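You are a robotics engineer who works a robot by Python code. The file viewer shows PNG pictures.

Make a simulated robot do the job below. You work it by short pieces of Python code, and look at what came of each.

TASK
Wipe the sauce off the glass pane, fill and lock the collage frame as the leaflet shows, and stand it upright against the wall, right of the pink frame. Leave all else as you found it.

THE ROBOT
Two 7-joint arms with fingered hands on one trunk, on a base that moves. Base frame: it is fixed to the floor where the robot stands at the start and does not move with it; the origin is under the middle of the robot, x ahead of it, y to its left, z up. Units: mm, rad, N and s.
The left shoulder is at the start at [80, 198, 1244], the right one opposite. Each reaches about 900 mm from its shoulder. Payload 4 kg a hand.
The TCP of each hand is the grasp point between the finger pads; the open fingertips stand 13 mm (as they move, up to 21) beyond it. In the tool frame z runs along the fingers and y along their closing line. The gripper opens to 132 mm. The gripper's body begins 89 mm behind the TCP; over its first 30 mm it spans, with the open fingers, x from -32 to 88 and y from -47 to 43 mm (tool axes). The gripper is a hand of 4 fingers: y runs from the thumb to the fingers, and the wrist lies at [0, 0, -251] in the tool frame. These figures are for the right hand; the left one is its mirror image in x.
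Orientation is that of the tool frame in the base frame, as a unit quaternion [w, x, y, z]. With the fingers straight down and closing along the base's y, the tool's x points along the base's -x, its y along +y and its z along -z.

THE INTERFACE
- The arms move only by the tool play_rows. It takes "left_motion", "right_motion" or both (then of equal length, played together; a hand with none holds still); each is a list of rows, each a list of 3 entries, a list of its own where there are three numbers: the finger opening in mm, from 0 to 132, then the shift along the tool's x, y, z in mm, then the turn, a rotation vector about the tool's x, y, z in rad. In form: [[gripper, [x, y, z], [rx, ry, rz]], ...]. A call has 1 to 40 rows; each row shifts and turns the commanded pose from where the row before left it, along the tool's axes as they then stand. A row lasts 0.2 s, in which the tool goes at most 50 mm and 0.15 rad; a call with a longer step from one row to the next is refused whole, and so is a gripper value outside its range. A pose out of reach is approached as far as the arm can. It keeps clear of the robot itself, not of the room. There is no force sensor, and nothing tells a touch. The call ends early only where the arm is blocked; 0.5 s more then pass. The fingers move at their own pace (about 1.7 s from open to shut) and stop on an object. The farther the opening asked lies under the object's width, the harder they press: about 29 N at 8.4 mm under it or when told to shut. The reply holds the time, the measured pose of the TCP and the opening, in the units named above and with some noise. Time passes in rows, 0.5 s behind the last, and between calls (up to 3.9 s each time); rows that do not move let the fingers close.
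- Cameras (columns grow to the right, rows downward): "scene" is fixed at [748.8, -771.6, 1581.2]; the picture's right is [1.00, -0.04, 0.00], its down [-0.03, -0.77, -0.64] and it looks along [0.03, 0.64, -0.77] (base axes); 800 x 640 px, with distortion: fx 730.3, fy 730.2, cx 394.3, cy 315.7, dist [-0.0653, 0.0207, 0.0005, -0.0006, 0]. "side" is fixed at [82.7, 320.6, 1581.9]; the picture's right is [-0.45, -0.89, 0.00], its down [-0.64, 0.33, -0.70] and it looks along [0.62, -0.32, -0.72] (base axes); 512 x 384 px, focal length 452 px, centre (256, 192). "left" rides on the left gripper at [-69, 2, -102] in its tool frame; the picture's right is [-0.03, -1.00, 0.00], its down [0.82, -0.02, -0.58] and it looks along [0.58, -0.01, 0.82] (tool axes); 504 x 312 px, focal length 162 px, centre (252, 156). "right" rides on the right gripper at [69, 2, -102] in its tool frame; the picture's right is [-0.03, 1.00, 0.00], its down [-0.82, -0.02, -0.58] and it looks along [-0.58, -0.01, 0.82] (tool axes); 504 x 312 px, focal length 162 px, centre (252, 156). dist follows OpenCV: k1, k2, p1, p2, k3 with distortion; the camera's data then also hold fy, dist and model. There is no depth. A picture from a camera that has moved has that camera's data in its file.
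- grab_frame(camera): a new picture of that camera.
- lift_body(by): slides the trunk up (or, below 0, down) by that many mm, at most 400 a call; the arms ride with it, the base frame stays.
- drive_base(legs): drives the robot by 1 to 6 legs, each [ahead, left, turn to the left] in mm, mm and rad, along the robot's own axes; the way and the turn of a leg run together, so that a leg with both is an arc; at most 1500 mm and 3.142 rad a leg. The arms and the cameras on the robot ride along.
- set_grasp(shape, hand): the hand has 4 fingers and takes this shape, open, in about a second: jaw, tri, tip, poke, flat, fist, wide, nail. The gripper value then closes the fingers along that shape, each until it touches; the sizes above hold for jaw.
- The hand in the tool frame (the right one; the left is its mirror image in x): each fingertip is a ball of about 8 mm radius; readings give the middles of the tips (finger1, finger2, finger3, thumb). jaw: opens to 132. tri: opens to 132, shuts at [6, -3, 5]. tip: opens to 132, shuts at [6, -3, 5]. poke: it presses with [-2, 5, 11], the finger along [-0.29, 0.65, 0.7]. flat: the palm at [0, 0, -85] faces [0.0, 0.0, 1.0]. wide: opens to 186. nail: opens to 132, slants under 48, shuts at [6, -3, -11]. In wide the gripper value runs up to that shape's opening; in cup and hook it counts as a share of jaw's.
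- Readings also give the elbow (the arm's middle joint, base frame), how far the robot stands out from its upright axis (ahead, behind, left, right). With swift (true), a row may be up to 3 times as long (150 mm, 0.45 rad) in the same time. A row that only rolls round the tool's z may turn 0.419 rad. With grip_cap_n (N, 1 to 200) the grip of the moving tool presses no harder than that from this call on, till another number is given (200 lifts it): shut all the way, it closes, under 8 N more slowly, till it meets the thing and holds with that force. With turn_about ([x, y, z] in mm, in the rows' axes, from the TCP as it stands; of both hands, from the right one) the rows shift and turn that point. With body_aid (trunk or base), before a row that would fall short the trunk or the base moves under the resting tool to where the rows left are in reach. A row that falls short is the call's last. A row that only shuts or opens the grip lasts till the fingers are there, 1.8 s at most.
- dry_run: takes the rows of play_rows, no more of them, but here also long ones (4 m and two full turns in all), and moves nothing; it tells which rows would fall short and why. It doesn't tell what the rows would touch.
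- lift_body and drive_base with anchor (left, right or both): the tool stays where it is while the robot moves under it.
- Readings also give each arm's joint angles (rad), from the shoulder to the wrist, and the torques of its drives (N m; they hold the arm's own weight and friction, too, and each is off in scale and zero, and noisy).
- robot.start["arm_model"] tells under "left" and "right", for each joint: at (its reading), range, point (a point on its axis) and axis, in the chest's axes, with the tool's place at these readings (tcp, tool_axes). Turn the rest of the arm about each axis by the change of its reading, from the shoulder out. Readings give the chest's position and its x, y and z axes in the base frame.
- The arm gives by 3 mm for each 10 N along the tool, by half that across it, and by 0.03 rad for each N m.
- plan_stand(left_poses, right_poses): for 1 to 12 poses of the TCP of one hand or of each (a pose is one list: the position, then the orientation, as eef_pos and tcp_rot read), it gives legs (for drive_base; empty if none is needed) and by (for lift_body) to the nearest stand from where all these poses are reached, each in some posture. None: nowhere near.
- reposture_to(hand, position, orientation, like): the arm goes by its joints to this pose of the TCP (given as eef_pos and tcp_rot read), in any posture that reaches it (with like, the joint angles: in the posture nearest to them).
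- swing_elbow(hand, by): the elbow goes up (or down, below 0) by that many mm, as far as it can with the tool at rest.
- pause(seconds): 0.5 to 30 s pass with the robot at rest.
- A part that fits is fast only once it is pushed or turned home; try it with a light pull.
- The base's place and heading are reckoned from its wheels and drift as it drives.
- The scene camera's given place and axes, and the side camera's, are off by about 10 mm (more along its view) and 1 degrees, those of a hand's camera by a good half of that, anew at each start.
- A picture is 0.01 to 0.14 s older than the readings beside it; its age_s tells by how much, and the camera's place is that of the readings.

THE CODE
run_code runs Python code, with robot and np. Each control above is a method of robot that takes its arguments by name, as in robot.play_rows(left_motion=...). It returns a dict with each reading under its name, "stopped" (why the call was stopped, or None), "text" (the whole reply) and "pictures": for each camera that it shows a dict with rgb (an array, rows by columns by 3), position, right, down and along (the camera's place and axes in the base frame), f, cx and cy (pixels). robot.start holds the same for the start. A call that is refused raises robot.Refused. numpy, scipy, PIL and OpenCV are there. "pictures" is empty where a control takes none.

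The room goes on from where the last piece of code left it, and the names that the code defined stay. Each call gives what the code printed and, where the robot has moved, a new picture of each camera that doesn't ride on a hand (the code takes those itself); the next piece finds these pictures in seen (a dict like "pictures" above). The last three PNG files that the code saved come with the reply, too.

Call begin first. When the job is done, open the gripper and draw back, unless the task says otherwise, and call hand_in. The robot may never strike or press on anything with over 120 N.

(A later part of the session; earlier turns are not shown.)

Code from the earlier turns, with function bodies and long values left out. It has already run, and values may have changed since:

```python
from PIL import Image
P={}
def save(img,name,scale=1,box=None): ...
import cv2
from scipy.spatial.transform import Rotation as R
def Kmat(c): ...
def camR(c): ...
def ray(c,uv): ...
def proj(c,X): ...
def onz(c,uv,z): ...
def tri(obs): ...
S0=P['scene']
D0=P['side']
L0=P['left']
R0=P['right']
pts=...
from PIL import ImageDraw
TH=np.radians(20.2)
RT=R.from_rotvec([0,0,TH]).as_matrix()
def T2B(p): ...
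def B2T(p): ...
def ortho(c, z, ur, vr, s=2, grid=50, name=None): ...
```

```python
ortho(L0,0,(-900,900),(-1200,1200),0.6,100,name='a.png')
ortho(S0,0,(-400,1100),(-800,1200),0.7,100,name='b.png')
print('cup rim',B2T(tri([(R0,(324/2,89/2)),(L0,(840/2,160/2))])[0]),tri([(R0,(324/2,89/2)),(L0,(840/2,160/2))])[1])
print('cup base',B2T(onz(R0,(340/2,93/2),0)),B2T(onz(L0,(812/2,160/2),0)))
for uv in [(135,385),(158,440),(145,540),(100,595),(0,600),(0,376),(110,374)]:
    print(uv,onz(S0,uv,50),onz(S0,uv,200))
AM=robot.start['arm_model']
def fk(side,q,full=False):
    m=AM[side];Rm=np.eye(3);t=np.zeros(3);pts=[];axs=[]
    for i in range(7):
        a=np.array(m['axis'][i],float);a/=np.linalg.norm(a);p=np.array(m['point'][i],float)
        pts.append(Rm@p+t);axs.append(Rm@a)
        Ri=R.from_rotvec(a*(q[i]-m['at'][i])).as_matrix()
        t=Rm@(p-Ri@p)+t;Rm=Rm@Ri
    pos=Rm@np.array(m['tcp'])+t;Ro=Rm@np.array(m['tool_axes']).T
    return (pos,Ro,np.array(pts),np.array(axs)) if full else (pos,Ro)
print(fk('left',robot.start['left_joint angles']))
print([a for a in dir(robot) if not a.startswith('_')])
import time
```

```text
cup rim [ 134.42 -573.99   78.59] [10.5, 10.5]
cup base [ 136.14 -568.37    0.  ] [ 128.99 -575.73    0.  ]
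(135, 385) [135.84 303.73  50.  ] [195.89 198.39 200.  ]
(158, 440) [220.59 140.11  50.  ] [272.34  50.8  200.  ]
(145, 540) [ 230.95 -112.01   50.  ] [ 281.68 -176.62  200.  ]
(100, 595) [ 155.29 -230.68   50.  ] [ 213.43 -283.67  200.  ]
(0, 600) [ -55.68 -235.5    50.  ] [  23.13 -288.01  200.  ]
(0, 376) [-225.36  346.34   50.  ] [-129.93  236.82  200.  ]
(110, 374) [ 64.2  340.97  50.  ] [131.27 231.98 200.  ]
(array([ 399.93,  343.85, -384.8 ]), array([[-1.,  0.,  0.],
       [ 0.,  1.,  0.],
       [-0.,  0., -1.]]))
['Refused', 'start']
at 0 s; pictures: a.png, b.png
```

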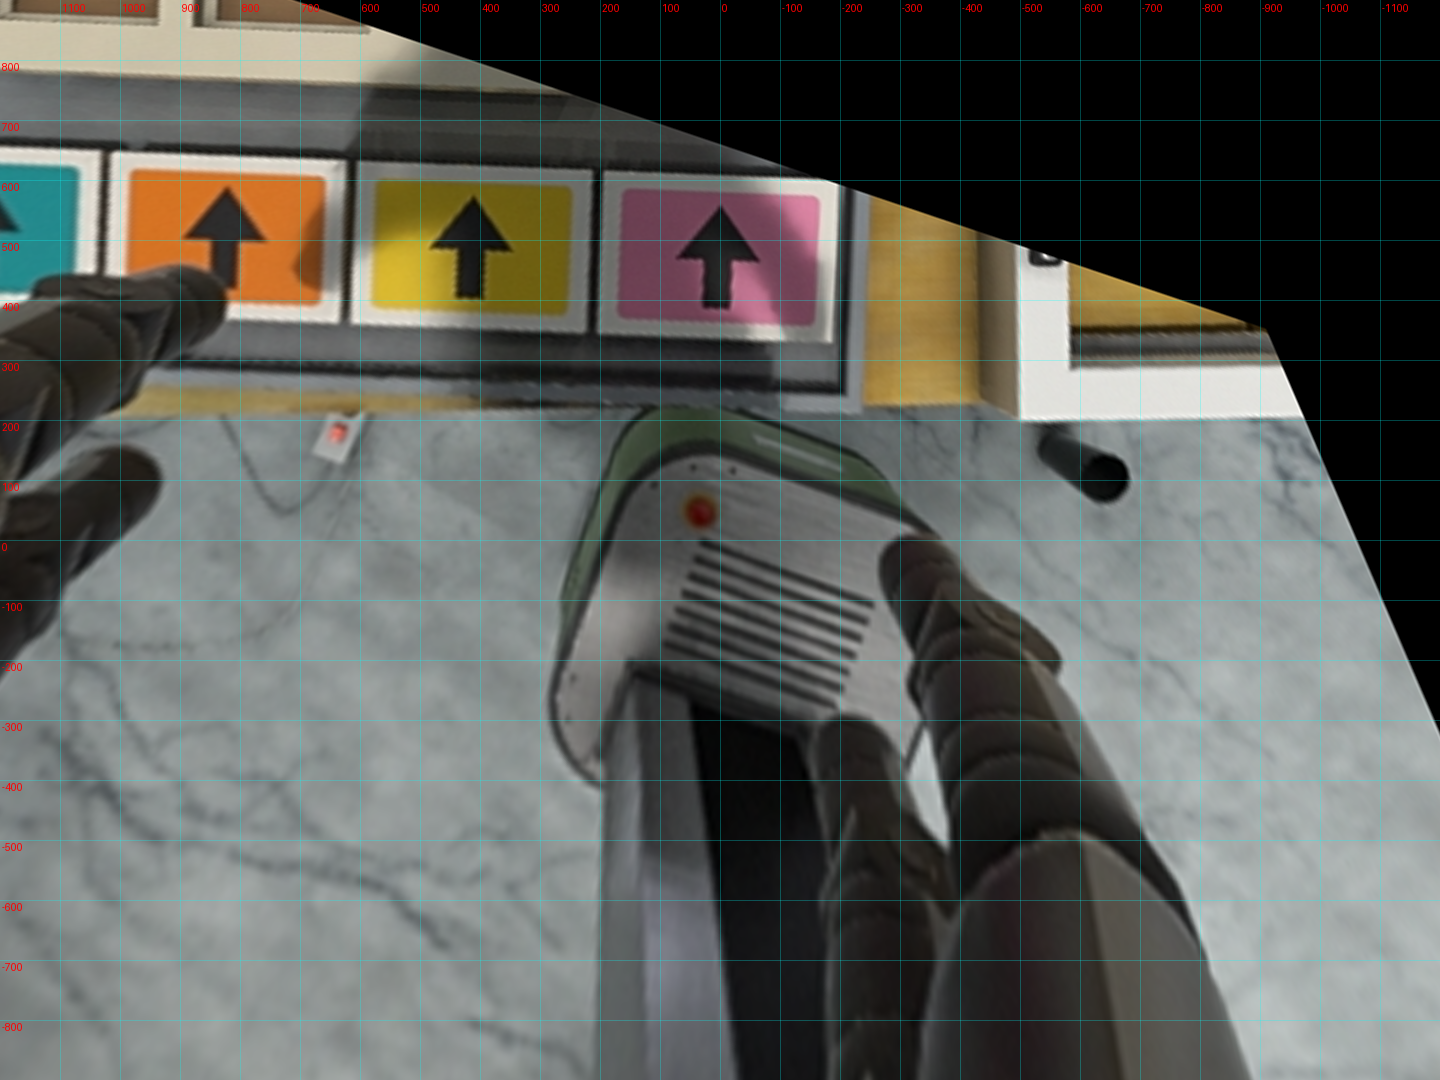

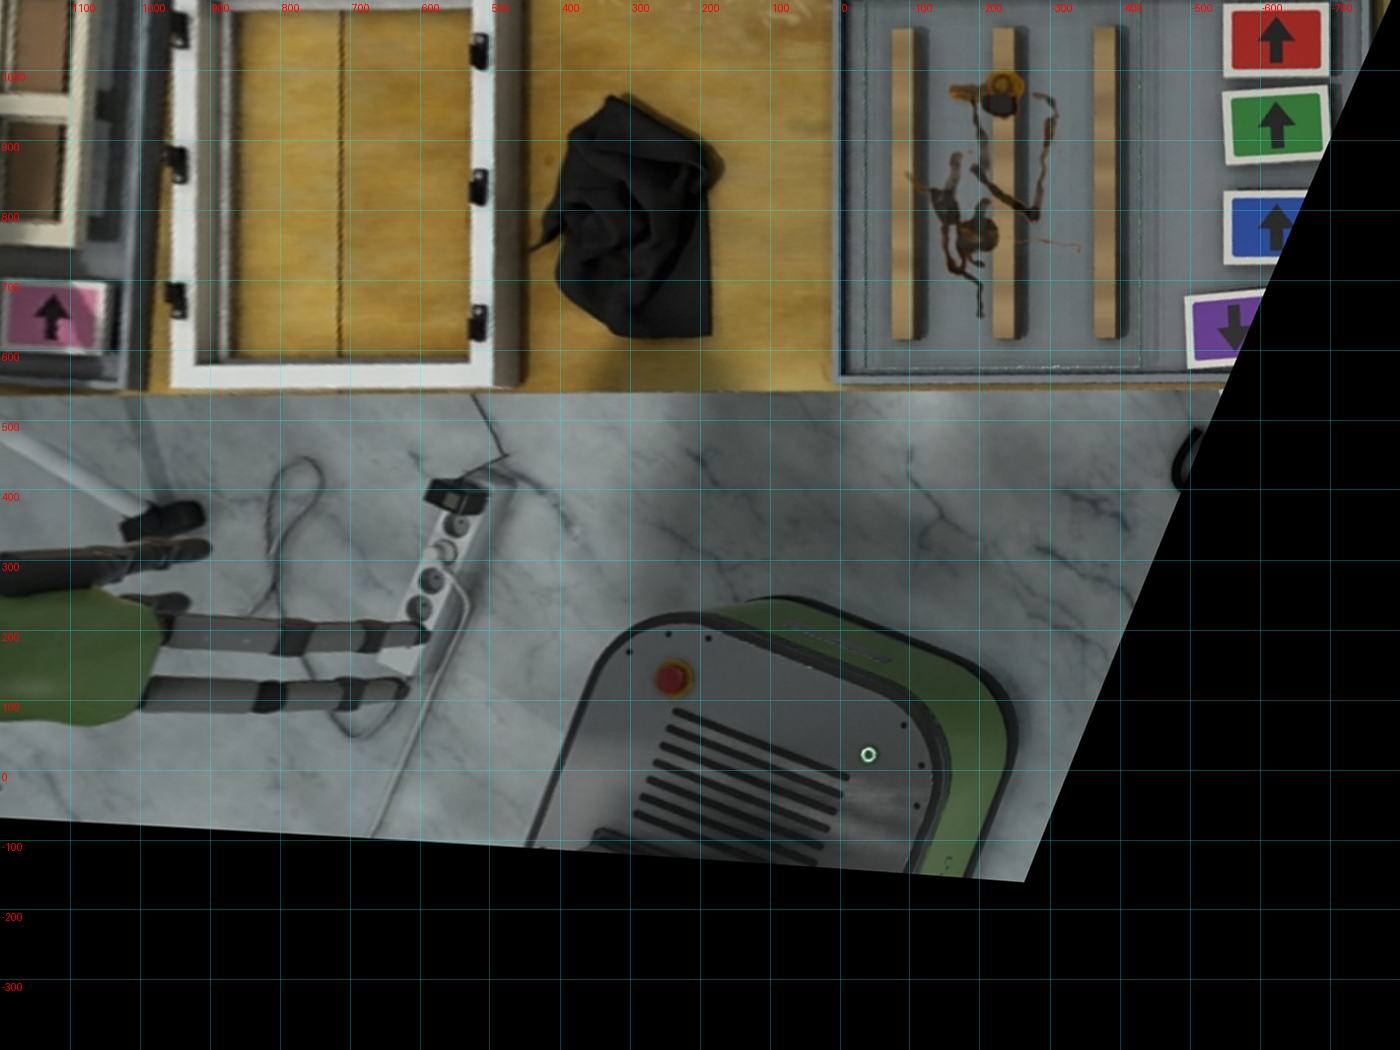

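```python
ST=dict(robot.start)
def q2R(q): return R.from_quat([q[1],q[2],q[3],q[0]]).as_matrix()
def R2q(M):
    x,y,z,w=R.from_matrix(M).as_quat(); return [float(w),float(x),float(y),float(z)]
def Rz(a): return R.from_rotvec([0,0,np.radians(a)]).as_matrix()
def Ry(a): return R.from_rotvec([0,np.radians(a),0]).as_matrix()
def Rx(a): return R.from_rotvec([np.radians(a),0,0]).as_matrix()
DOWN=np.diag([-1.,1,-1])
CMD={};GRIP={'left':132,'right':132}
def upd(r):
    for k,v in r.items():
        if k!='pictures': ST[k]=v
    if r.get('stopped'): print('STOPPED:',r['stopped'])
    return r
def meas(s): return B2T(ST[s+'_eef_pos']),RT.T@q2R(ST[s+'_tcp_rot'])
def sync(s=None,n=1):
    acc={k:[] for k in ('left','right')}
    for i in range(n):
        if n>1: upd(robot.pause(seconds=0.5))
        for k in acc: acc[k].append(meas(k))
    for k in ([s] if s else ['left','right']):
        CMD[k]=(np.mean([a[0] for a in acc[k]],0),R.from_matrix([a[1] for a in acc[k]]).mean().as_matrix())
def rep(*ss):
    for s in (ss or ('left','right')):
        p,M=meas(s);c=CMD[s]
        print(s,'p',p,'err',p-c[0],'rerr',np.degrees(R.from_matrix(M@c[1].T).as_rotvec()),'open',ST[s+'_opening'],'q',np.array(ST[s+'_joint angles']))
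def interp(p0,M0,p1,M1,n):
    rv=R.from_matrix(M0.T@M1).as_rotvec()
    return [(p0+(p1-p0)*k/n,M0@R.from_rotvec(rv*k/n).as_matrix()) for k in range(1,n+1)]
def torows(p,M,poses,grips):
    rows=[]
    for (p1,M1),g in zip(poses,grips):
        rows.append([float(g),[float(x) for x in M.T@(p1-p)],[float(x) for x in R.from_matrix(M.T@M1).as_rotvec()]]);p,M=p1,M1
    return rows
LAST={}
def play(paths,grips=None,**kw):
    # paths: side -> list of (p,M); grips: side -> list
    n=len(next(iter(paths.values())))
    for i in range(0,n,40):
        a={}
        for s,ps in paths.items():
            g=grips[s][i:i+40] if grips and s in grips else [GRIP[s]]*len(ps[i:i+40])
            a[s+'_motion']=torows(*CMD[s],ps[i:i+40],g)
        r=upd(robot.play_rows(**a,**kw));LAST['r']=r
        for s,ps in paths.items():
            CMD[s]=ps[i:i+40][-1];GRIP[s]=a[s+'_motion'][-1][0]
        if r.get('stopped'):
            print(r['text'][:600])
            for s in paths: sync(s)
            return False
    return True
def go(left=None,right=None,step=30,rstep=0.12,gl=None,gr=None,**kw):
    tg={};n=1
    for s,t in (('left',left),('right',right)):
        if t is None: continue
        if isinstance(t,tuple) and len(t)==2: p,M=t
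        else: p,M=t,None
        p=CMD[s][0] if p is None else np.array(p,float);M=CMD[s][1] if M is None else M
        tg[s]=(p,M)
        n=max(n,int(np.ceil(np.linalg.norm(p-CMD[s][0])/step)),int(np.ceil(R.from_matrix(CMD[s][1].T@M).magnitude()/rstep)))
    paths={s:interp(*CMD[s],*tg[s],n) for s in tg}
    grips={s:[g]*n for s,g in (('left',gl),('right',gr)) if g is not None and s in tg}
    return play(paths,grips,**kw)
def mv(s,p=None,M=None,g=None,**kw):
    return go(**{s:(p,M),'g'+s[0]:g},**kw)
def rel(s,d,**kw): return mv(s,CMD[s][0]+np.array(d,float),**kw)
def grip(s,g,**kw): return play({s:[CMD[s]]},{s:[g]},**kw)
sync()
go(left=CMD['left'][0]+[0,0,110],right=CMD['right'][0]+[0,0,70])
rep();print(LAST['r']['text']);print(LAST['r']['pictures'].keys())
```

```text
left p [494.8  185.24 885.5 ] err [ -1.49   0.01 -82.3 ] rerr [0. 0. 0.] open 131.9 q [ 0.43 -0.64  1.61  1.03  1.11 -2.66  2.25]
right p [ 334.94 -195.37  908.7 ] err [ -1.46  -0.21 -61.5 ] rerr [0. 0. 0.] open 131.8 q [-0.41 -0.74  1.66  1.15  1.83  2.88  0.67]
time_s: 1.3
left_eef_pos: [400.4, 344.7, 885.5]
left_tcp_rot: [-0.001, 0.0, 1.0, 0.0]
left_opening: 131.9
left_shape: jaw
left_fingertips: [[-18.1, 74.5, 5.7], [18.7, 74.1, 4.7], [18.1, -73.8, 5.5], [-18.2, -73.9, 5.6]]
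left_joint angles: [0.433, -0.641, 1.606, 1.031, 1.115, -2.662, 2.255]
left_joint torques: [-0.18, 8.94, 16.19, 4.74, 0.1, 0.0, 0.05]
left_elbow: [127.1, 224.1, 1044.1]
right_eef_pos: [381.8, -67.7, 908.7]
right_tcp_rot: [0.0, 0.0, 1.0, 0.0]
right_opening: 131.8
right_shape: jaw
right_fingertips: [[18.0, 73.5, 4.9], [-18.3, 74.3, 5.4], [-18.5, -73.8, 4.7], [17.3, -74.0, 4.9]]
right_joint angles: [-0.407, -0.744, 1.662, 1.148, 1.829, 2.88, 0.665]
right_joint torques: [-0.39, 5.86, 12.85, 7.13, 0.25, 0.2, 0.13]
right_elbow: [118.8, -182.1, 1050.1]
right hand out of reach, approached as far as the arm can: row 1 (row 1: joint 3, 6 at its end (1 is at the shoulder); short by 9.0 mm and 0.0 rad)
left joints allow a turn about the tool's z of: [5.411, -0.698]
right joints allow a turn about the tool's z of: [2.269, -3.665]
trunk travel left (down, up): [-654.0, 186.0]
robot x, y, heading: [-0.8, -0.4, -0.001]
stands out: [494.0, 275.0, 428.0, 316.0]
chest position: [1.8, 1.1, 1243.7]
chest axes: [[1.0, 0.0, -0.0011], [0.0, 1.0, -0.0005], [0.0011, 0.0005, 1.0]]
dict_keys([])
at 1 s; pictures: scene, side
```

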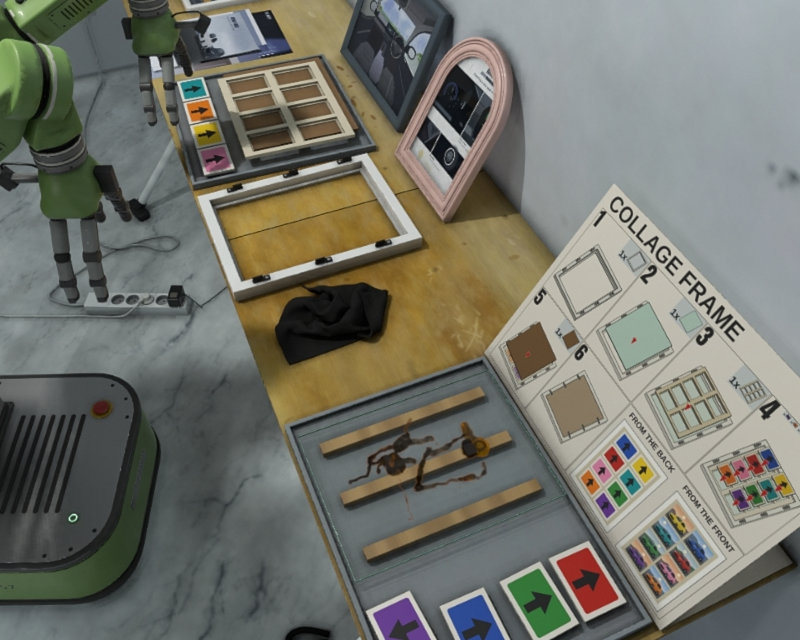

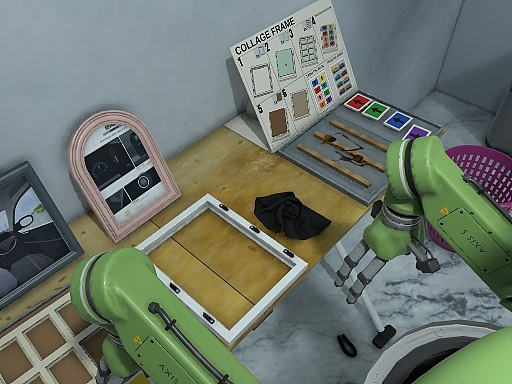

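```python
def play(paths,grips=None,**kw):
    n=len(next(iter(paths.values())))
    for i in range(0,n,40):
        a={}
        for s,ps in paths.items():
            g=grips[s][i:i+40] if grips and s in grips else [GRIP[s]]*len(ps[i:i+40])
            a[s+'_motion']=torows(*CMD[s],ps[i:i+40],g)
        r=upd(robot.play_rows(**a,**kw));LAST['r']=r
        for s,ps in paths.items():
            CMD[s]=ps[i:i+40][-1];GRIP[s]=a[s+'_motion'][-1][0]
        odd=[l for l in r['text'].split('\n') if l.split(':')[0] not in r and 'joints allow' not in l]
        if odd: print('NOTE:',odd)
        if r.get('stopped') or any('out of reach' in l or 'short' in l for l in odd):
            for s in paths: sync(s)
            raise RuntimeError('move ended early')
    return True
sync()
RNG={s:np.array(AM[s]['range']) for s in AM}
def ik(s,p,M,q0,margin=0.03,iters=80):
    # p,M in chest frame
    q=np.array(q0,float);lo=RNG[s][:,0]+margin;hi=RNG[s][:,1]-margin;q=np.clip(q,lo,hi)
    for it in range(iters):
        pos,Ro,pts,axs=fk(s,q,True)
        e=np.r_[(p-pos)/300,R.from_matrix(M@Ro.T).as_rotvec()]
        if np.linalg.norm(e)<1e-3: return q,0.
        J=np.r_[np.cross(axs,pos-pts).T/300,axs.T]
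        free=np.ones(7,bool)
        for k in range(3):
            Jf=J*free
            dq=Jf.T@np.linalg.solve(Jf@Jf.T+1e-3*np.eye(6),e)
            bad=((q<=lo+1e-9)&(dq<0))|((q>=hi-1e-9)&(dq>0))
            if not bad.any(): break
            free&=~bad
        m=np.abs(dq).max()
        if m>0.3: dq*=0.3/m
        q=np.clip(q+dq,lo,hi)
    return q,float(np.linalg.norm(e)*300)
def chestT():
    return B2T(ST['chest position']),RT.T@np.array(ST['chest axes']).T
def ikT(s,p,M,q0=None,ch=None,**k):
    c,C=ch or chestT()
    return ik(s,C.T@(np.array(p,float)-c),C.T@M,ST[s+'_joint angles'] if q0 is None else q0,**k)
t=time.time()
print('rows: TCP z rel. to shoulder; cols: radial distance')
rs=list(range(200,700,50));print('     ',rs)
for dz in range(-150,-750,-50):
    row=[]
    for r_ in rs:
        q,e=ik('right',np.array([78+r_,-198,dz]),DOWN,ST['right_joint angles'],iters=40)
        row.append('  ok ' if e<1 else ' %3d '%e)
    print(dz,''.join(row))
print(time.time()-t)
```

```text
rows: TCP z rel. to shoulder; cols: radial distance
      [200, 250, 300, 350, 400, 450, 500, 550, 600, 650]
-150  157  139  137  135   97   52   23    2   ok   10 
-200  125  104  103  100   78   32   ok   ok   ok    3 
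-250   93   68   69   64   45   10   ok   ok   ok    2 
-300   64   32   33   28   10   ok   ok   ok   ok    3 
-350   18   ok   ok   ok   ok   ok   ok   ok   ok   12 
-400   ok   ok   ok   ok   ok   ok   ok   ok   ok   19 
-450   ok   ok   ok   ok   ok   ok   ok   ok   ok   30 
-500   ok   ok   ok   ok   ok   ok   ok   ok    1   45 
-550   ok   ok   ok   ok   ok   ok   ok   ok   24   65 
-600   ok   ok   ok   ok   ok   ok   ok    3   46   86 
-650   ok   ok   ok   ok   ok   ok   ok   31   69  108 
-700   ok   ok   ok   ok   ok   ok   25   59   96  134 
2.9165897369384766
at 1 s; pictures: none, as the robot has not moved
```

```python
upd(robot.lift_body(by=50))
r=upd(robot.drive_base(legs=[[0,0,float(TH)],[190,-240,0]]))
print(r['text']);sync();rep();print(chestT())
```

```text
time_s: 6.3
left_eef_pos: [516.7, 299.1, 936.5]
left_tcp_rot: [-0.001, -0.176, 0.984, -0.001]
left_opening: 131.9
left_shape: jaw
left_fingertips: [[-18.1, 74.5, 5.7], [18.7, 74.1, 4.7], [18.1, -73.8, 5.5], [-18.2, -73.9, 5.6]]
left_joint angles: [0.433, -0.641, 1.616, 1.028, 1.127, -2.676, 2.267]
left_joint torques: [0.26, 8.32, 16.41, 4.86, 0.18, -0.08, -0.02]
left_elbow: [307.1, 89.7, 1090.6]
right_eef_pos: [642.3, -93.5, 958.0]
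right_tcp_rot: [0.003, -0.175, 0.984, 0.001]
right_opening: 131.8
right_shape: jaw
right_fingertips: [[18.0, 73.5, 4.9], [-18.3, 74.3, 5.4], [-18.5, -73.8, 4.7], [17.3, -74.0, 4.9]]
right_joint angles: [-0.41, -0.75, 1.672, 1.148, 1.834, 2.869, 0.675]
right_joint torques: [-1.31, 5.39, 13.22, 7.24, 0.15, 0.26, 0.2]
right_elbow: [432.9, -291.6, 1098.7]
trunk travel left (down, up): [-702.0, 138.0]
robot x, y, heading: [260.9, -163.7, 0.357]
stands out: [495.0, 275.0, 428.0, 317.0]
chest position: [262.5, -161.9, 1292.0]
chest axes: [[0.9383, 0.3457, -0.0017], [-0.3457, 0.9384, 0.0], [0.0016, 0.0006, 1.0]]
left p [588.2  102.29 936.5 ] err [0. 0. 0.] rerr [-0.  0. -0.] open 131.9 q [ 0.43 -0.64  1.62  1.03  1.13 -2.68  2.27]
right p [ 570.51 -309.53  958.  ] err [0. 0. 0.] rerr [-0. -0. -0.] open 131.8 q [-0.41 -0.75  1.67  1.15  1.83  2.87  0.68]
(array([ 190.45, -242.58, 1292.  ]), array([[ 1., -0.,  0.],
       [ 0.,  1.,  0.],
       [-0.,  0.,  1.]]))
at 6 s; pictures: scene, side
```

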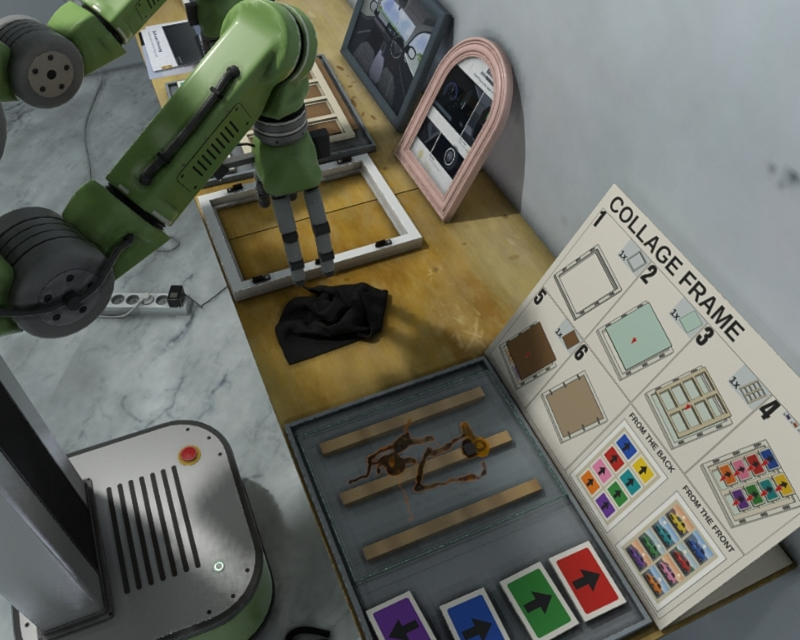

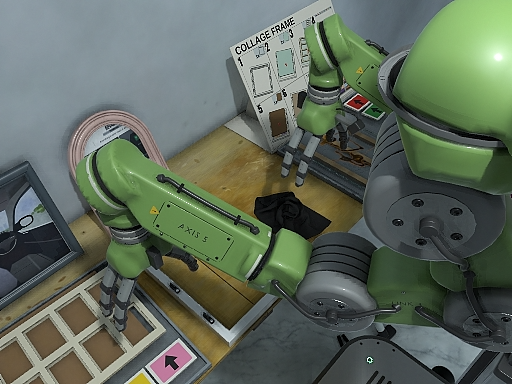

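```python
SHOTS=[]
def shot(s,tag=''):
    c=dict(robot.grab_frame(camera=s)['pictures'][s]);c['side']=s;c['tag']=tag
    if s in GRIP: c['grip']=GRIP[s];c['tool']=meas(s);c['shape']=ST[s+'_shape']
    c['id']=len(SHOTS);SHOTS.append(c);return c
def sheet(cs,name,scale=2,cols=2):
    ims=[Image.fromarray(c['rgb'] if isinstance(c,dict) else c) for c in cs]
    ims=[i.resize((int(i.width*scale),int(i.height*scale)),Image.LANCZOS) if scale!=1 else i for i in ims]
    w=max(i.width for i in ims);h=max(i.height for i in ims);cols=min(cols,len(ims))
    S=Image.new('RGB',(w*cols,h*((len(ims)+cols-1)//cols)))
    for k,i in enumerate(ims):
        S.paste(i,(w*(k%cols),h*(k//cols)))
        if isinstance(cs[k],dict) and 'id' in cs[k]: ImageDraw.Draw(S).text((w*(k%cols)+3,h*(k//cols)+3),str(cs[k]['id']),fill=(255,0,0))
    S.save(name)
def O(yaw=0,tilt=0,roll=0):
    # tilt: about tool y (positive: fingers toward tool +x); roll about tool x
    return Rz(yaw)@DOWN@Ry(tilt)@Rx(roll)
go(left=([600,100,880],O(0)),right=([600,-330,880],O(0)))
go(left=([600,100,880],O(-90)),right=([620,-590,880],O(0)))
a=shot('left');b=shot('right');rep()
go(left=([640,-20,860],O(-180)),right=([620,-760,870],O(0)))
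c=shot('left');d=shot('right');rep()
sheet([a,b,c,d],'a.png',1.8)
```

```text
left p [599.68 101.05 879.9 ] err [-0.32  1.05 -0.1 ] rerr [-0.07  0.09 -0.25] open 131.9 q [ 0.41 -0.46  1.2   1.23  1.06 -2.6   0.65]
right p [ 620.07 -590.42  881.9 ] err [ 0.07 -0.42  1.9 ] rerr [-0.04 -0.23 -0.05] open 131.8 q [ 0.41 -0.48  1.41  0.95  2.24  2.4   0.26]
left p [641.37 -19.35 859.2 ] err [ 1.37  0.65 -0.8 ] rerr [-0.   -0.   -0.39] open 131.9 q [ 0.07 -0.3   0.93  1.35  1.08 -2.62 -0.56]
right p [ 619.71 -759.07  870.3 ] err [-0.29  0.93  0.3 ] rerr [ 0.07 -0.25 -0.05] open 131.8 q [ 0.74 -0.01  1.14  0.66  2.34  2.24  0.03]
at 14 s; pictures: scene, side, a.png
```

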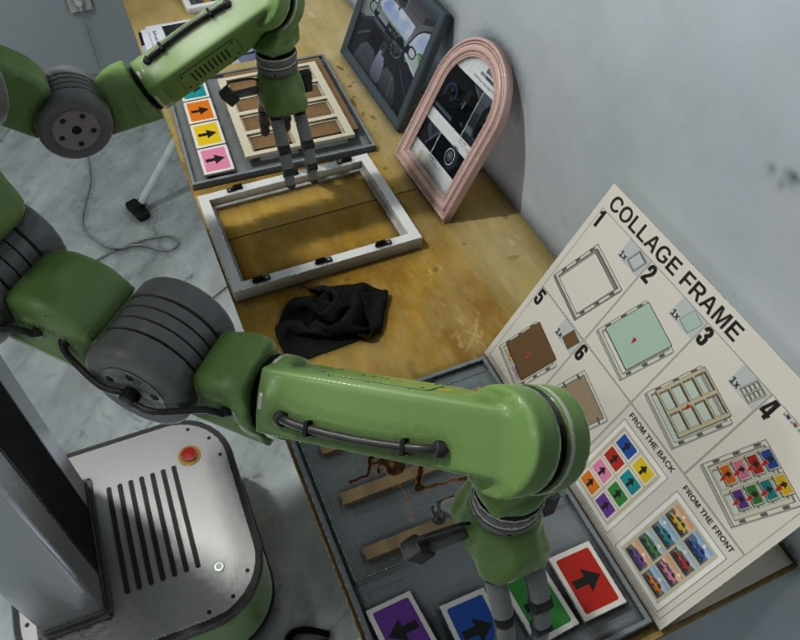

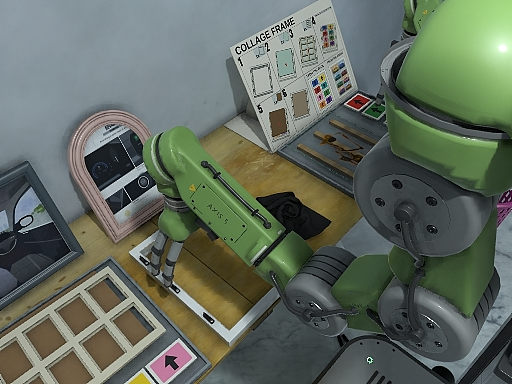

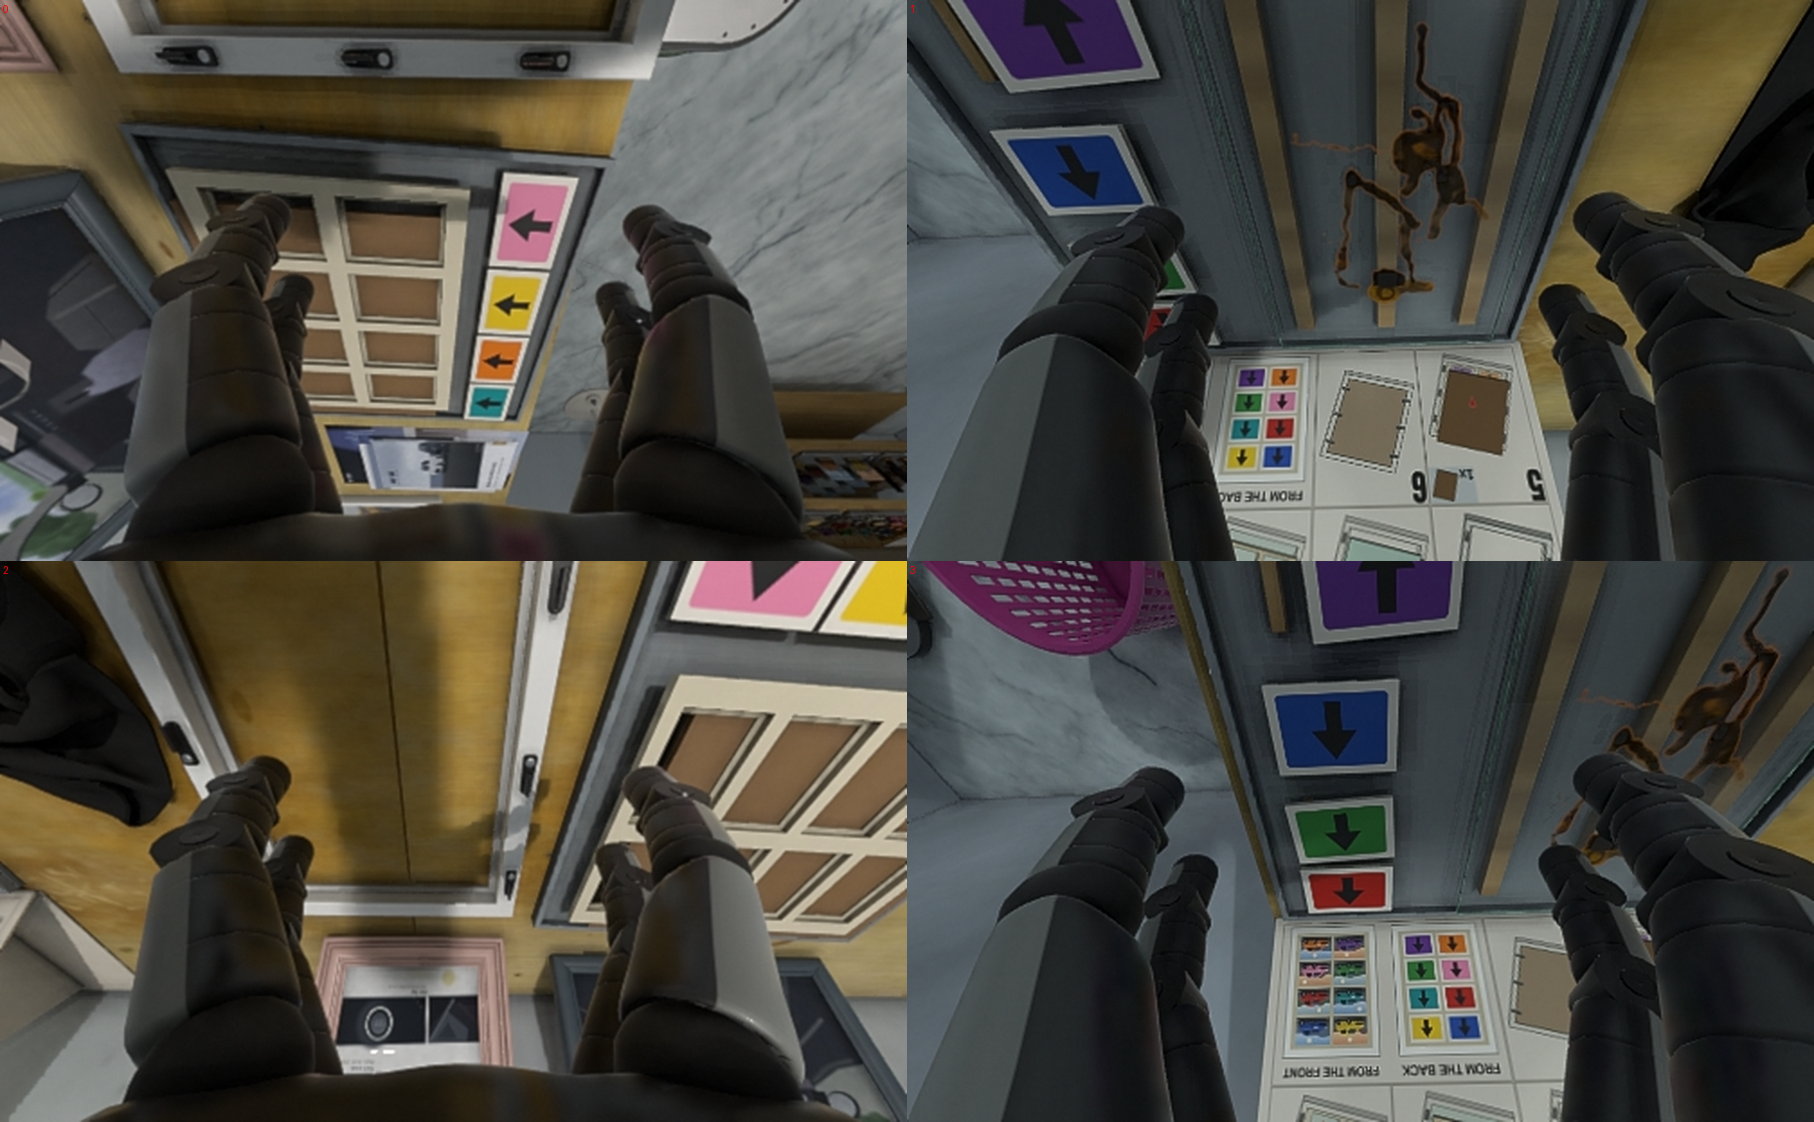

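```python
go(left=([560,200,870],O(-180)),right=([560,-760,870],O(0)))
shot('left');shot('right')
go(left=([530,200,830],O(-180,45)),right=([530,-760,830],O(0,-45)))
a=shot('left');b=shot('right');rep()
go(left=([530,60,810],O(-180,45)),right=([540,-560,810],O(0,-45)))
c=shot('left');d=shot('right');rep()
sheet([a,b,c,d],'a.png',1.8)
```

```text
left p [540.43 200.95 840.8 ] err [10.43  0.95 10.8 ] rerr [ 0.17 12.55 -0.11] open 131.9 q [ 1.06 -0.57  0.78  1.69  1.13 -1.96 -1.91]
right p [ 542.23 -757.95  848.3 ] err [12.23  2.05 18.3 ] rerr [-0.21 17.78  0.1 ] open 131.8 q [ 1.11 -0.35  0.87  1.41  2.86  2.09 -0.15]
STOPPED: stopped in row 6 (left hand): the arm was blocked (arm near the robot's body); the commanded pose is now the measured one
Traceback (most recent call last):
  File "code10", line 6, in <module>
    go(left=([530,60,810],O(-180,45)),right=([540,-560,810],O(0,-45)))
    ~~^^^^^^^^^^^^^^^^^^^^^^^^^^^^^^^^^^^^^^^^^^^^^^^^^^^^^^^^^^^^^^^^
  File "code6", line 64, in go
    return play(paths,grips,**kw)
  File "code7", line 16, in play
    raise RuntimeError('move ended early')
RuntimeError: move ended early
at 21 s; pictures: scene, side
```

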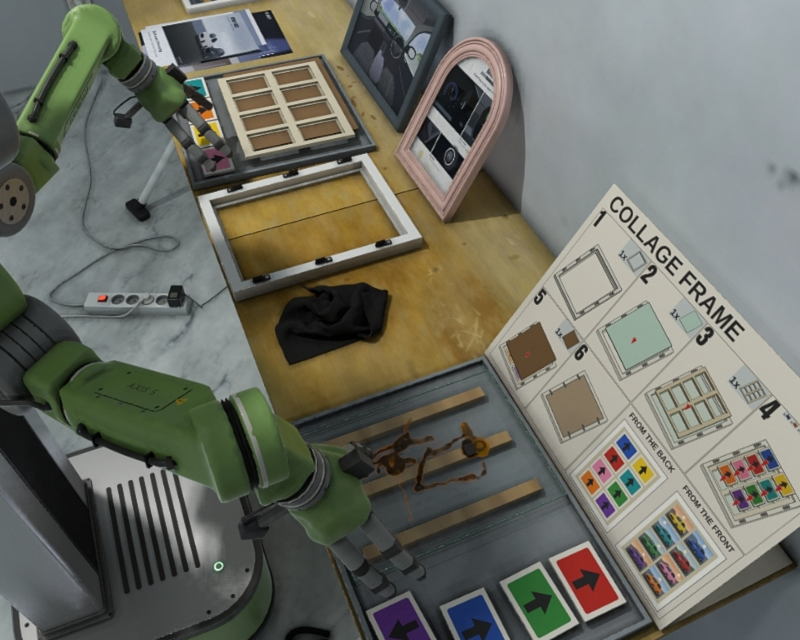

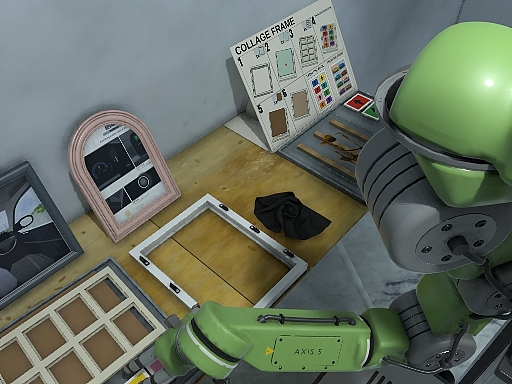

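```python
print(LAST['r']['text']);print(LAST['r'].keys());rep()
c=shot('left');d=shot('right')
sheet([a,b,c,d],'a.png',1.8)
```

```text
time_s: 21.3
left_eef_pos: [461.7, 301.2, 830.9]
left_tcp_rot: [-0.051, 0.946, 0.168, 0.272]
left_opening: 131.9
left_shape: jaw
left_fingertips: [[-18.1, 74.5, 5.7], [18.7, 74.1, 4.7], [18.1, -73.8, 5.5], [-18.2, -73.9, 5.6]]
left_joint angles: [0.897, -0.733, 0.677, 1.958, 1.014, -1.854, -1.819]
left_joint torques: [-0.37, 2.74, 10.45, 4.89, 0.56, 0.4, 0.07]
left_elbow: [241.4, -31.1, 978.4]
left hand out of reach, approached as far as the arm can: row 6 (row 6: the arm would meet the robot's body; short by 11.0 mm and 0.0 rad)
right_eef_pos: [735.0, -420.4, 836.3]
right_tcp_rot: [0.23, -0.171, 0.957, 0.038]
right_opening: 131.8
right_shape: jaw
right_fingertips: [[18.0, 73.5, 4.9], [-18.3, 74.3, 5.4], [-18.5, -73.8, 4.7], [17.3, -74.0, 4.9]]
right_joint angles: [0.909, -0.691, 0.906, 1.719, 2.854, 1.979, 0.086]
right_joint torques: [-0.78, 3.93, 10.24, 7.35, 0.48, 0.23, 0.12]
right_elbow: [372.3, -302.9, 984.5]
left joints allow a turn about the tool's z of: [1.222, -0.698]
right joints allow a turn about the tool's z of: [2.967, -2.967]
trunk travel left (down, up): [-682.0, 158.0]
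robot x, y, heading: [260.8, -163.7, 0.357]
stands out: [387.0, 275.0, 449.0, 490.0]
chest position: [262.1, -161.1, 1272.9]
chest axes: [[0.9383, 0.3457, -0.0013], [-0.3457, 0.9383, 0.0004], [0.0014, 0.0, 1.0]]
stopped in row 6 (left hand): the arm was blocked (arm near the robot's body); the commanded pose is now the measured one
dict_keys(['stopped', 'text', 'time_s', 'left_eef_pos', 'left_tcp_rot', 'left_opening', 'left_shape', 'left_fingertips', 'left_joint angles', 'left_joint torques', 'left_elbow', 'left hand out of reach, approached as far as the arm can', 'right_eef_pos', 'right_tcp_rot', 'right_opening', 'right_shape', 'right_fingertips', 'right_joint angles', 'right_joint torques', 'right_elbow', "left joints allow a turn about the tool's z of", "right joints allow a turn about the tool's z of", 'trunk travel left (down, up)', 'robot x, y, heading', 'stands out', 'chest position', 'chest axes', 'stopped in row 6 (left hand)', 'pictures'])
left p [537.31 123.25 830.9 ] err [0. 0. 0.] rerr [ 0. -0. -0.] open 131.9 q [ 0.9  -0.73  0.68  1.96  1.01 -1.85 -1.82]
right p [ 544.63 -648.34  836.3 ] err [0. 0. 0.] rerr [-0.  0. -0.] open 131.8 q [ 0.91 -0.69  0.91  1.72  2.85  1.98  0.09]
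at 21 s; pictures: a.png
```

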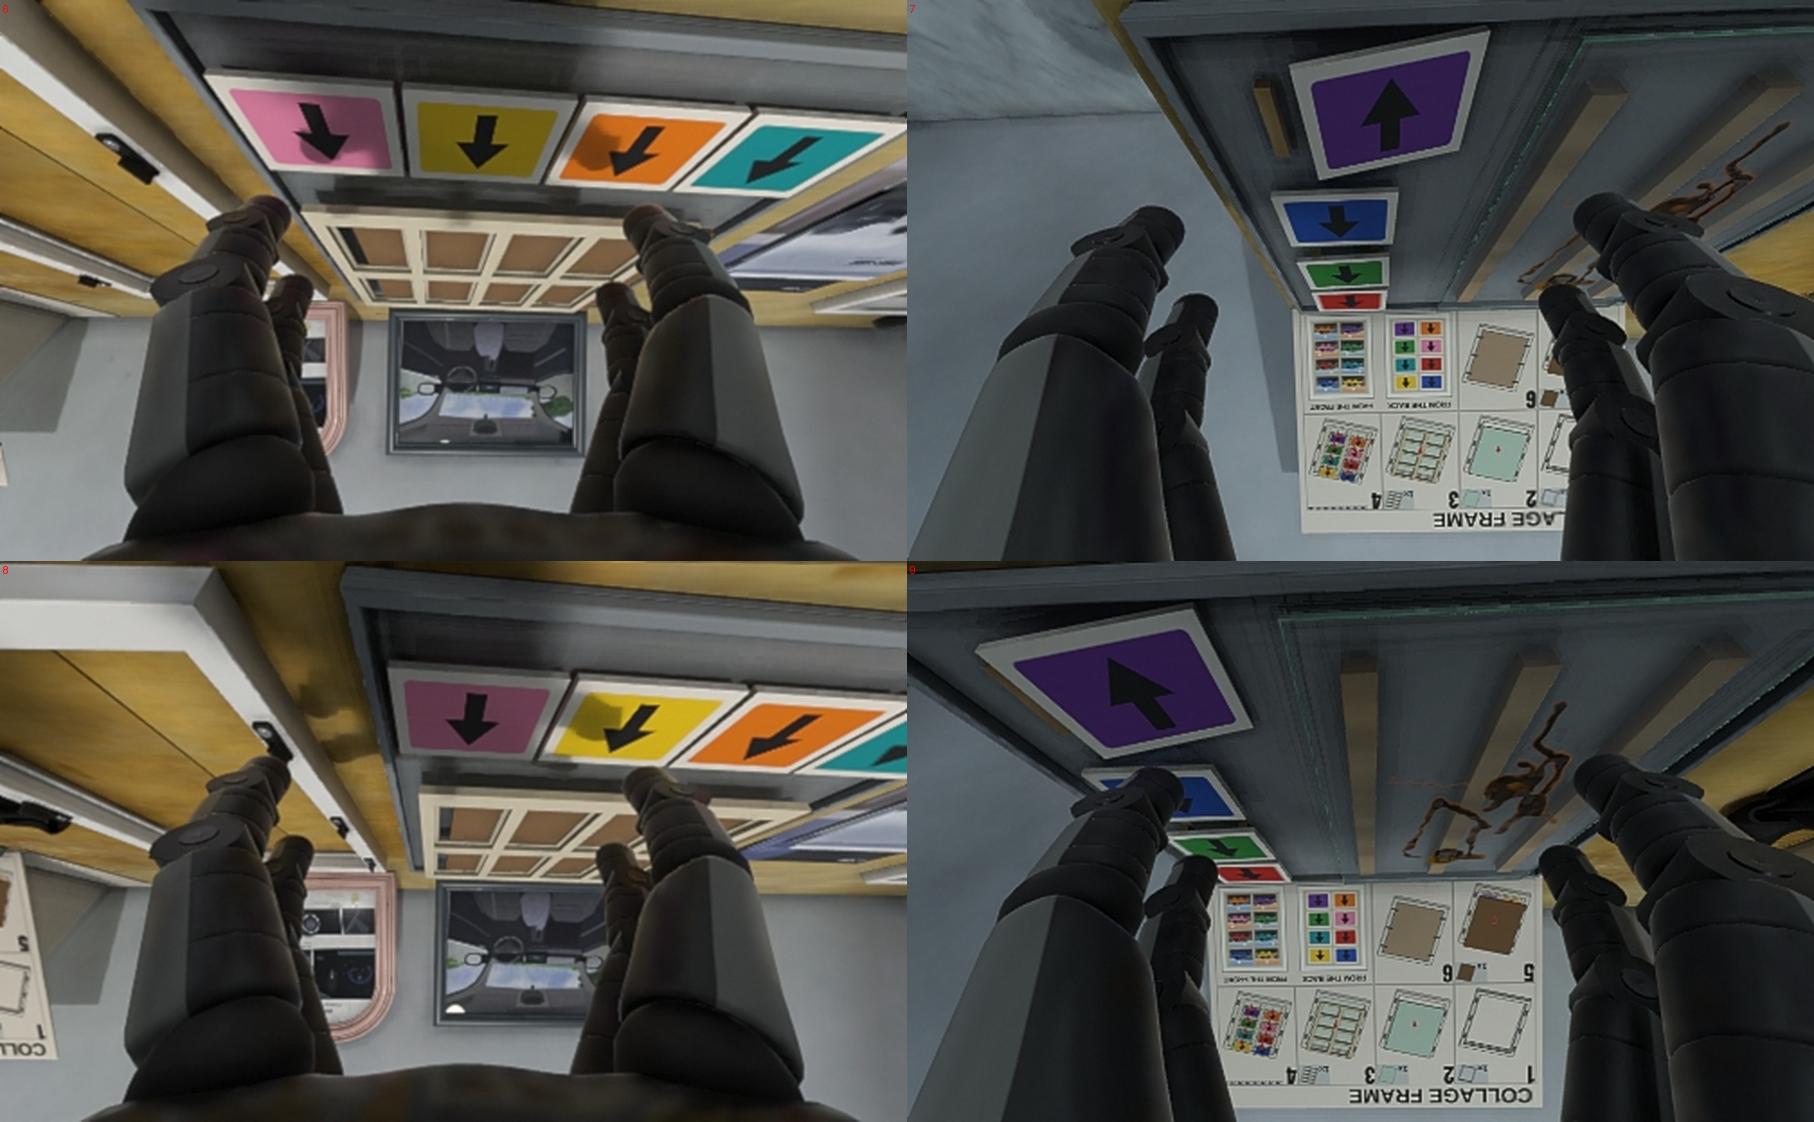

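```python
BASEKEYS=set(robot.start.keys())
def dry(paths,grips=None):
    a={s+'_motion':torows(*CMD[s],ps[:40],[GRIP[s]]*len(ps[:40])) for s,ps in paths.items()}
    return robot.dry_run(**a)
print(dry({'left':interp(*CMD['left'],np.array([600,200,880]),O(-180),8)})['text'])
print('---')
print(dry({'left':interp(*CMD['left'],np.array([1000,200,880]),O(-180),18)})['text'])
```

```text
every row is in reach
left fingertips at the last pose, as now bent (base frame): [[502.0, 320.0, 875.0], [536.0, 332.0, 875.0], [485.0, 471.0, 875.0], [451.0, 459.0, 875.0]]
---
left hand would fall short: row 14, 15, 16, 17, 18 (row 14: the arm is stretched; short by 8.0 mm and 0.0 rad; no clear posture reaches the last pose from here; it does with the base 200.0 mm ahead and 0.0 to the left; with body_aid the robot looks for a place from which the rows are in reach)
left fingertips at the last pose, as now bent (base frame): [[878.0, 458.0, 875.0], [911.0, 470.0, 875.0], [861.0, 609.0, 875.0], [827.0, 597.0, 875.0]]
at 21 s; pictures: scene, side
```

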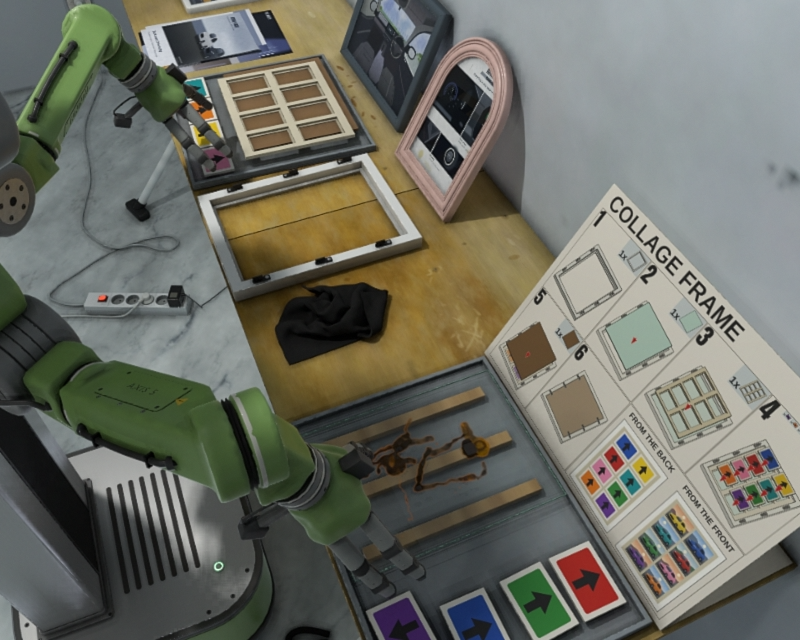

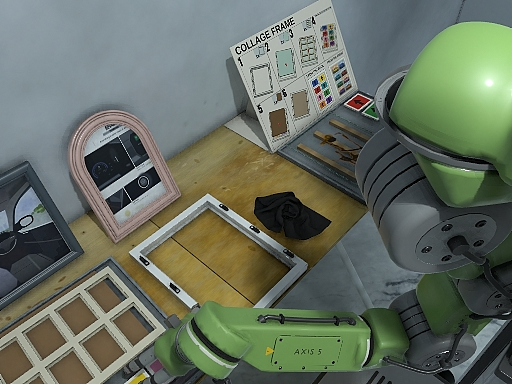

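```python
def play(paths,grips=None,check=True,**kw):
    n=len(next(iter(paths.values())))
    for i in range(0,n,40):
        a={}
        for s,ps in paths.items():
            g=grips[s][i:i+40] if grips and s in grips else [GRIP[s]]*len(ps[i:i+40])
            a[s+'_motion']=torows(*CMD[s],ps[i:i+40],g)
        if check:
            t=robot.dry_run(**a)['text']
            if 'every row is in reach' not in t: raise RuntimeError('DRY: '+t.split('fingertips')[0])
        r=upd(robot.play_rows(**a,**kw));LAST['r']=r
        for s,ps in paths.items():
            CMD[s]=ps[i:i+40][-1];GRIP[s]=a[s+'_motion'][-1][0]
        odd=[l for l in r['text'].split('\n') if l.split(':')[0] not in BASEKEYS and 'joints allow' not in l]
        if odd: print('NOTE:',odd)
        if r.get('stopped') or any('out of reach' in l or 'short' in l for l in odd):
            for s in paths: sync(s)
            raise RuntimeError('move ended early')
    return True
def upd(r):
    for k,v in r.items():
        if k in BASEKEYS and k!='pictures': ST[k]=v
    if r.get('stopped'): print('STOPPED:',r['stopped'])
    return r
def wait(t=0.5): return upd(robot.pause(seconds=t))
n0=len(SHOTS)
go(left=([600,200,850],O(-180)),right=([660,-740,850],O(0)));wait();shot('left');shot('right')
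go(left=([600,170,850],O(-135)),right=([650,-730,850],O(45)));wait();shot('left');shot('right')
go(left=([560,200,850],O(-90)),right=([640,-730,850],O(90)));wait();shot('left');shot('right')
go(left=([560,200,850],O(0)),right=([640,-740,850],O(180)));wait();shot('left');shot('right')
rep()
sheet(SHOTS[n0:],'a.png',1.5)
```

```text
left p [558.5  201.12 850.2 ] err [-1.5   1.12  0.2 ] rerr [-0.15 -0.21 -0.03] open 131.9 q [ 0.71 -0.54  1.51  0.79  0.79 -2.21  1.65]
right p [ 639.   -739.96  850.7 ] err [-1.    0.04  0.7 ] rerr [ 0.   -0.   -0.16] open 131.8 q [ 0.68 -0.01  1.31  0.38  2.45  2.06 -2.94]
at 33 s; pictures: scene, side, a.png
```

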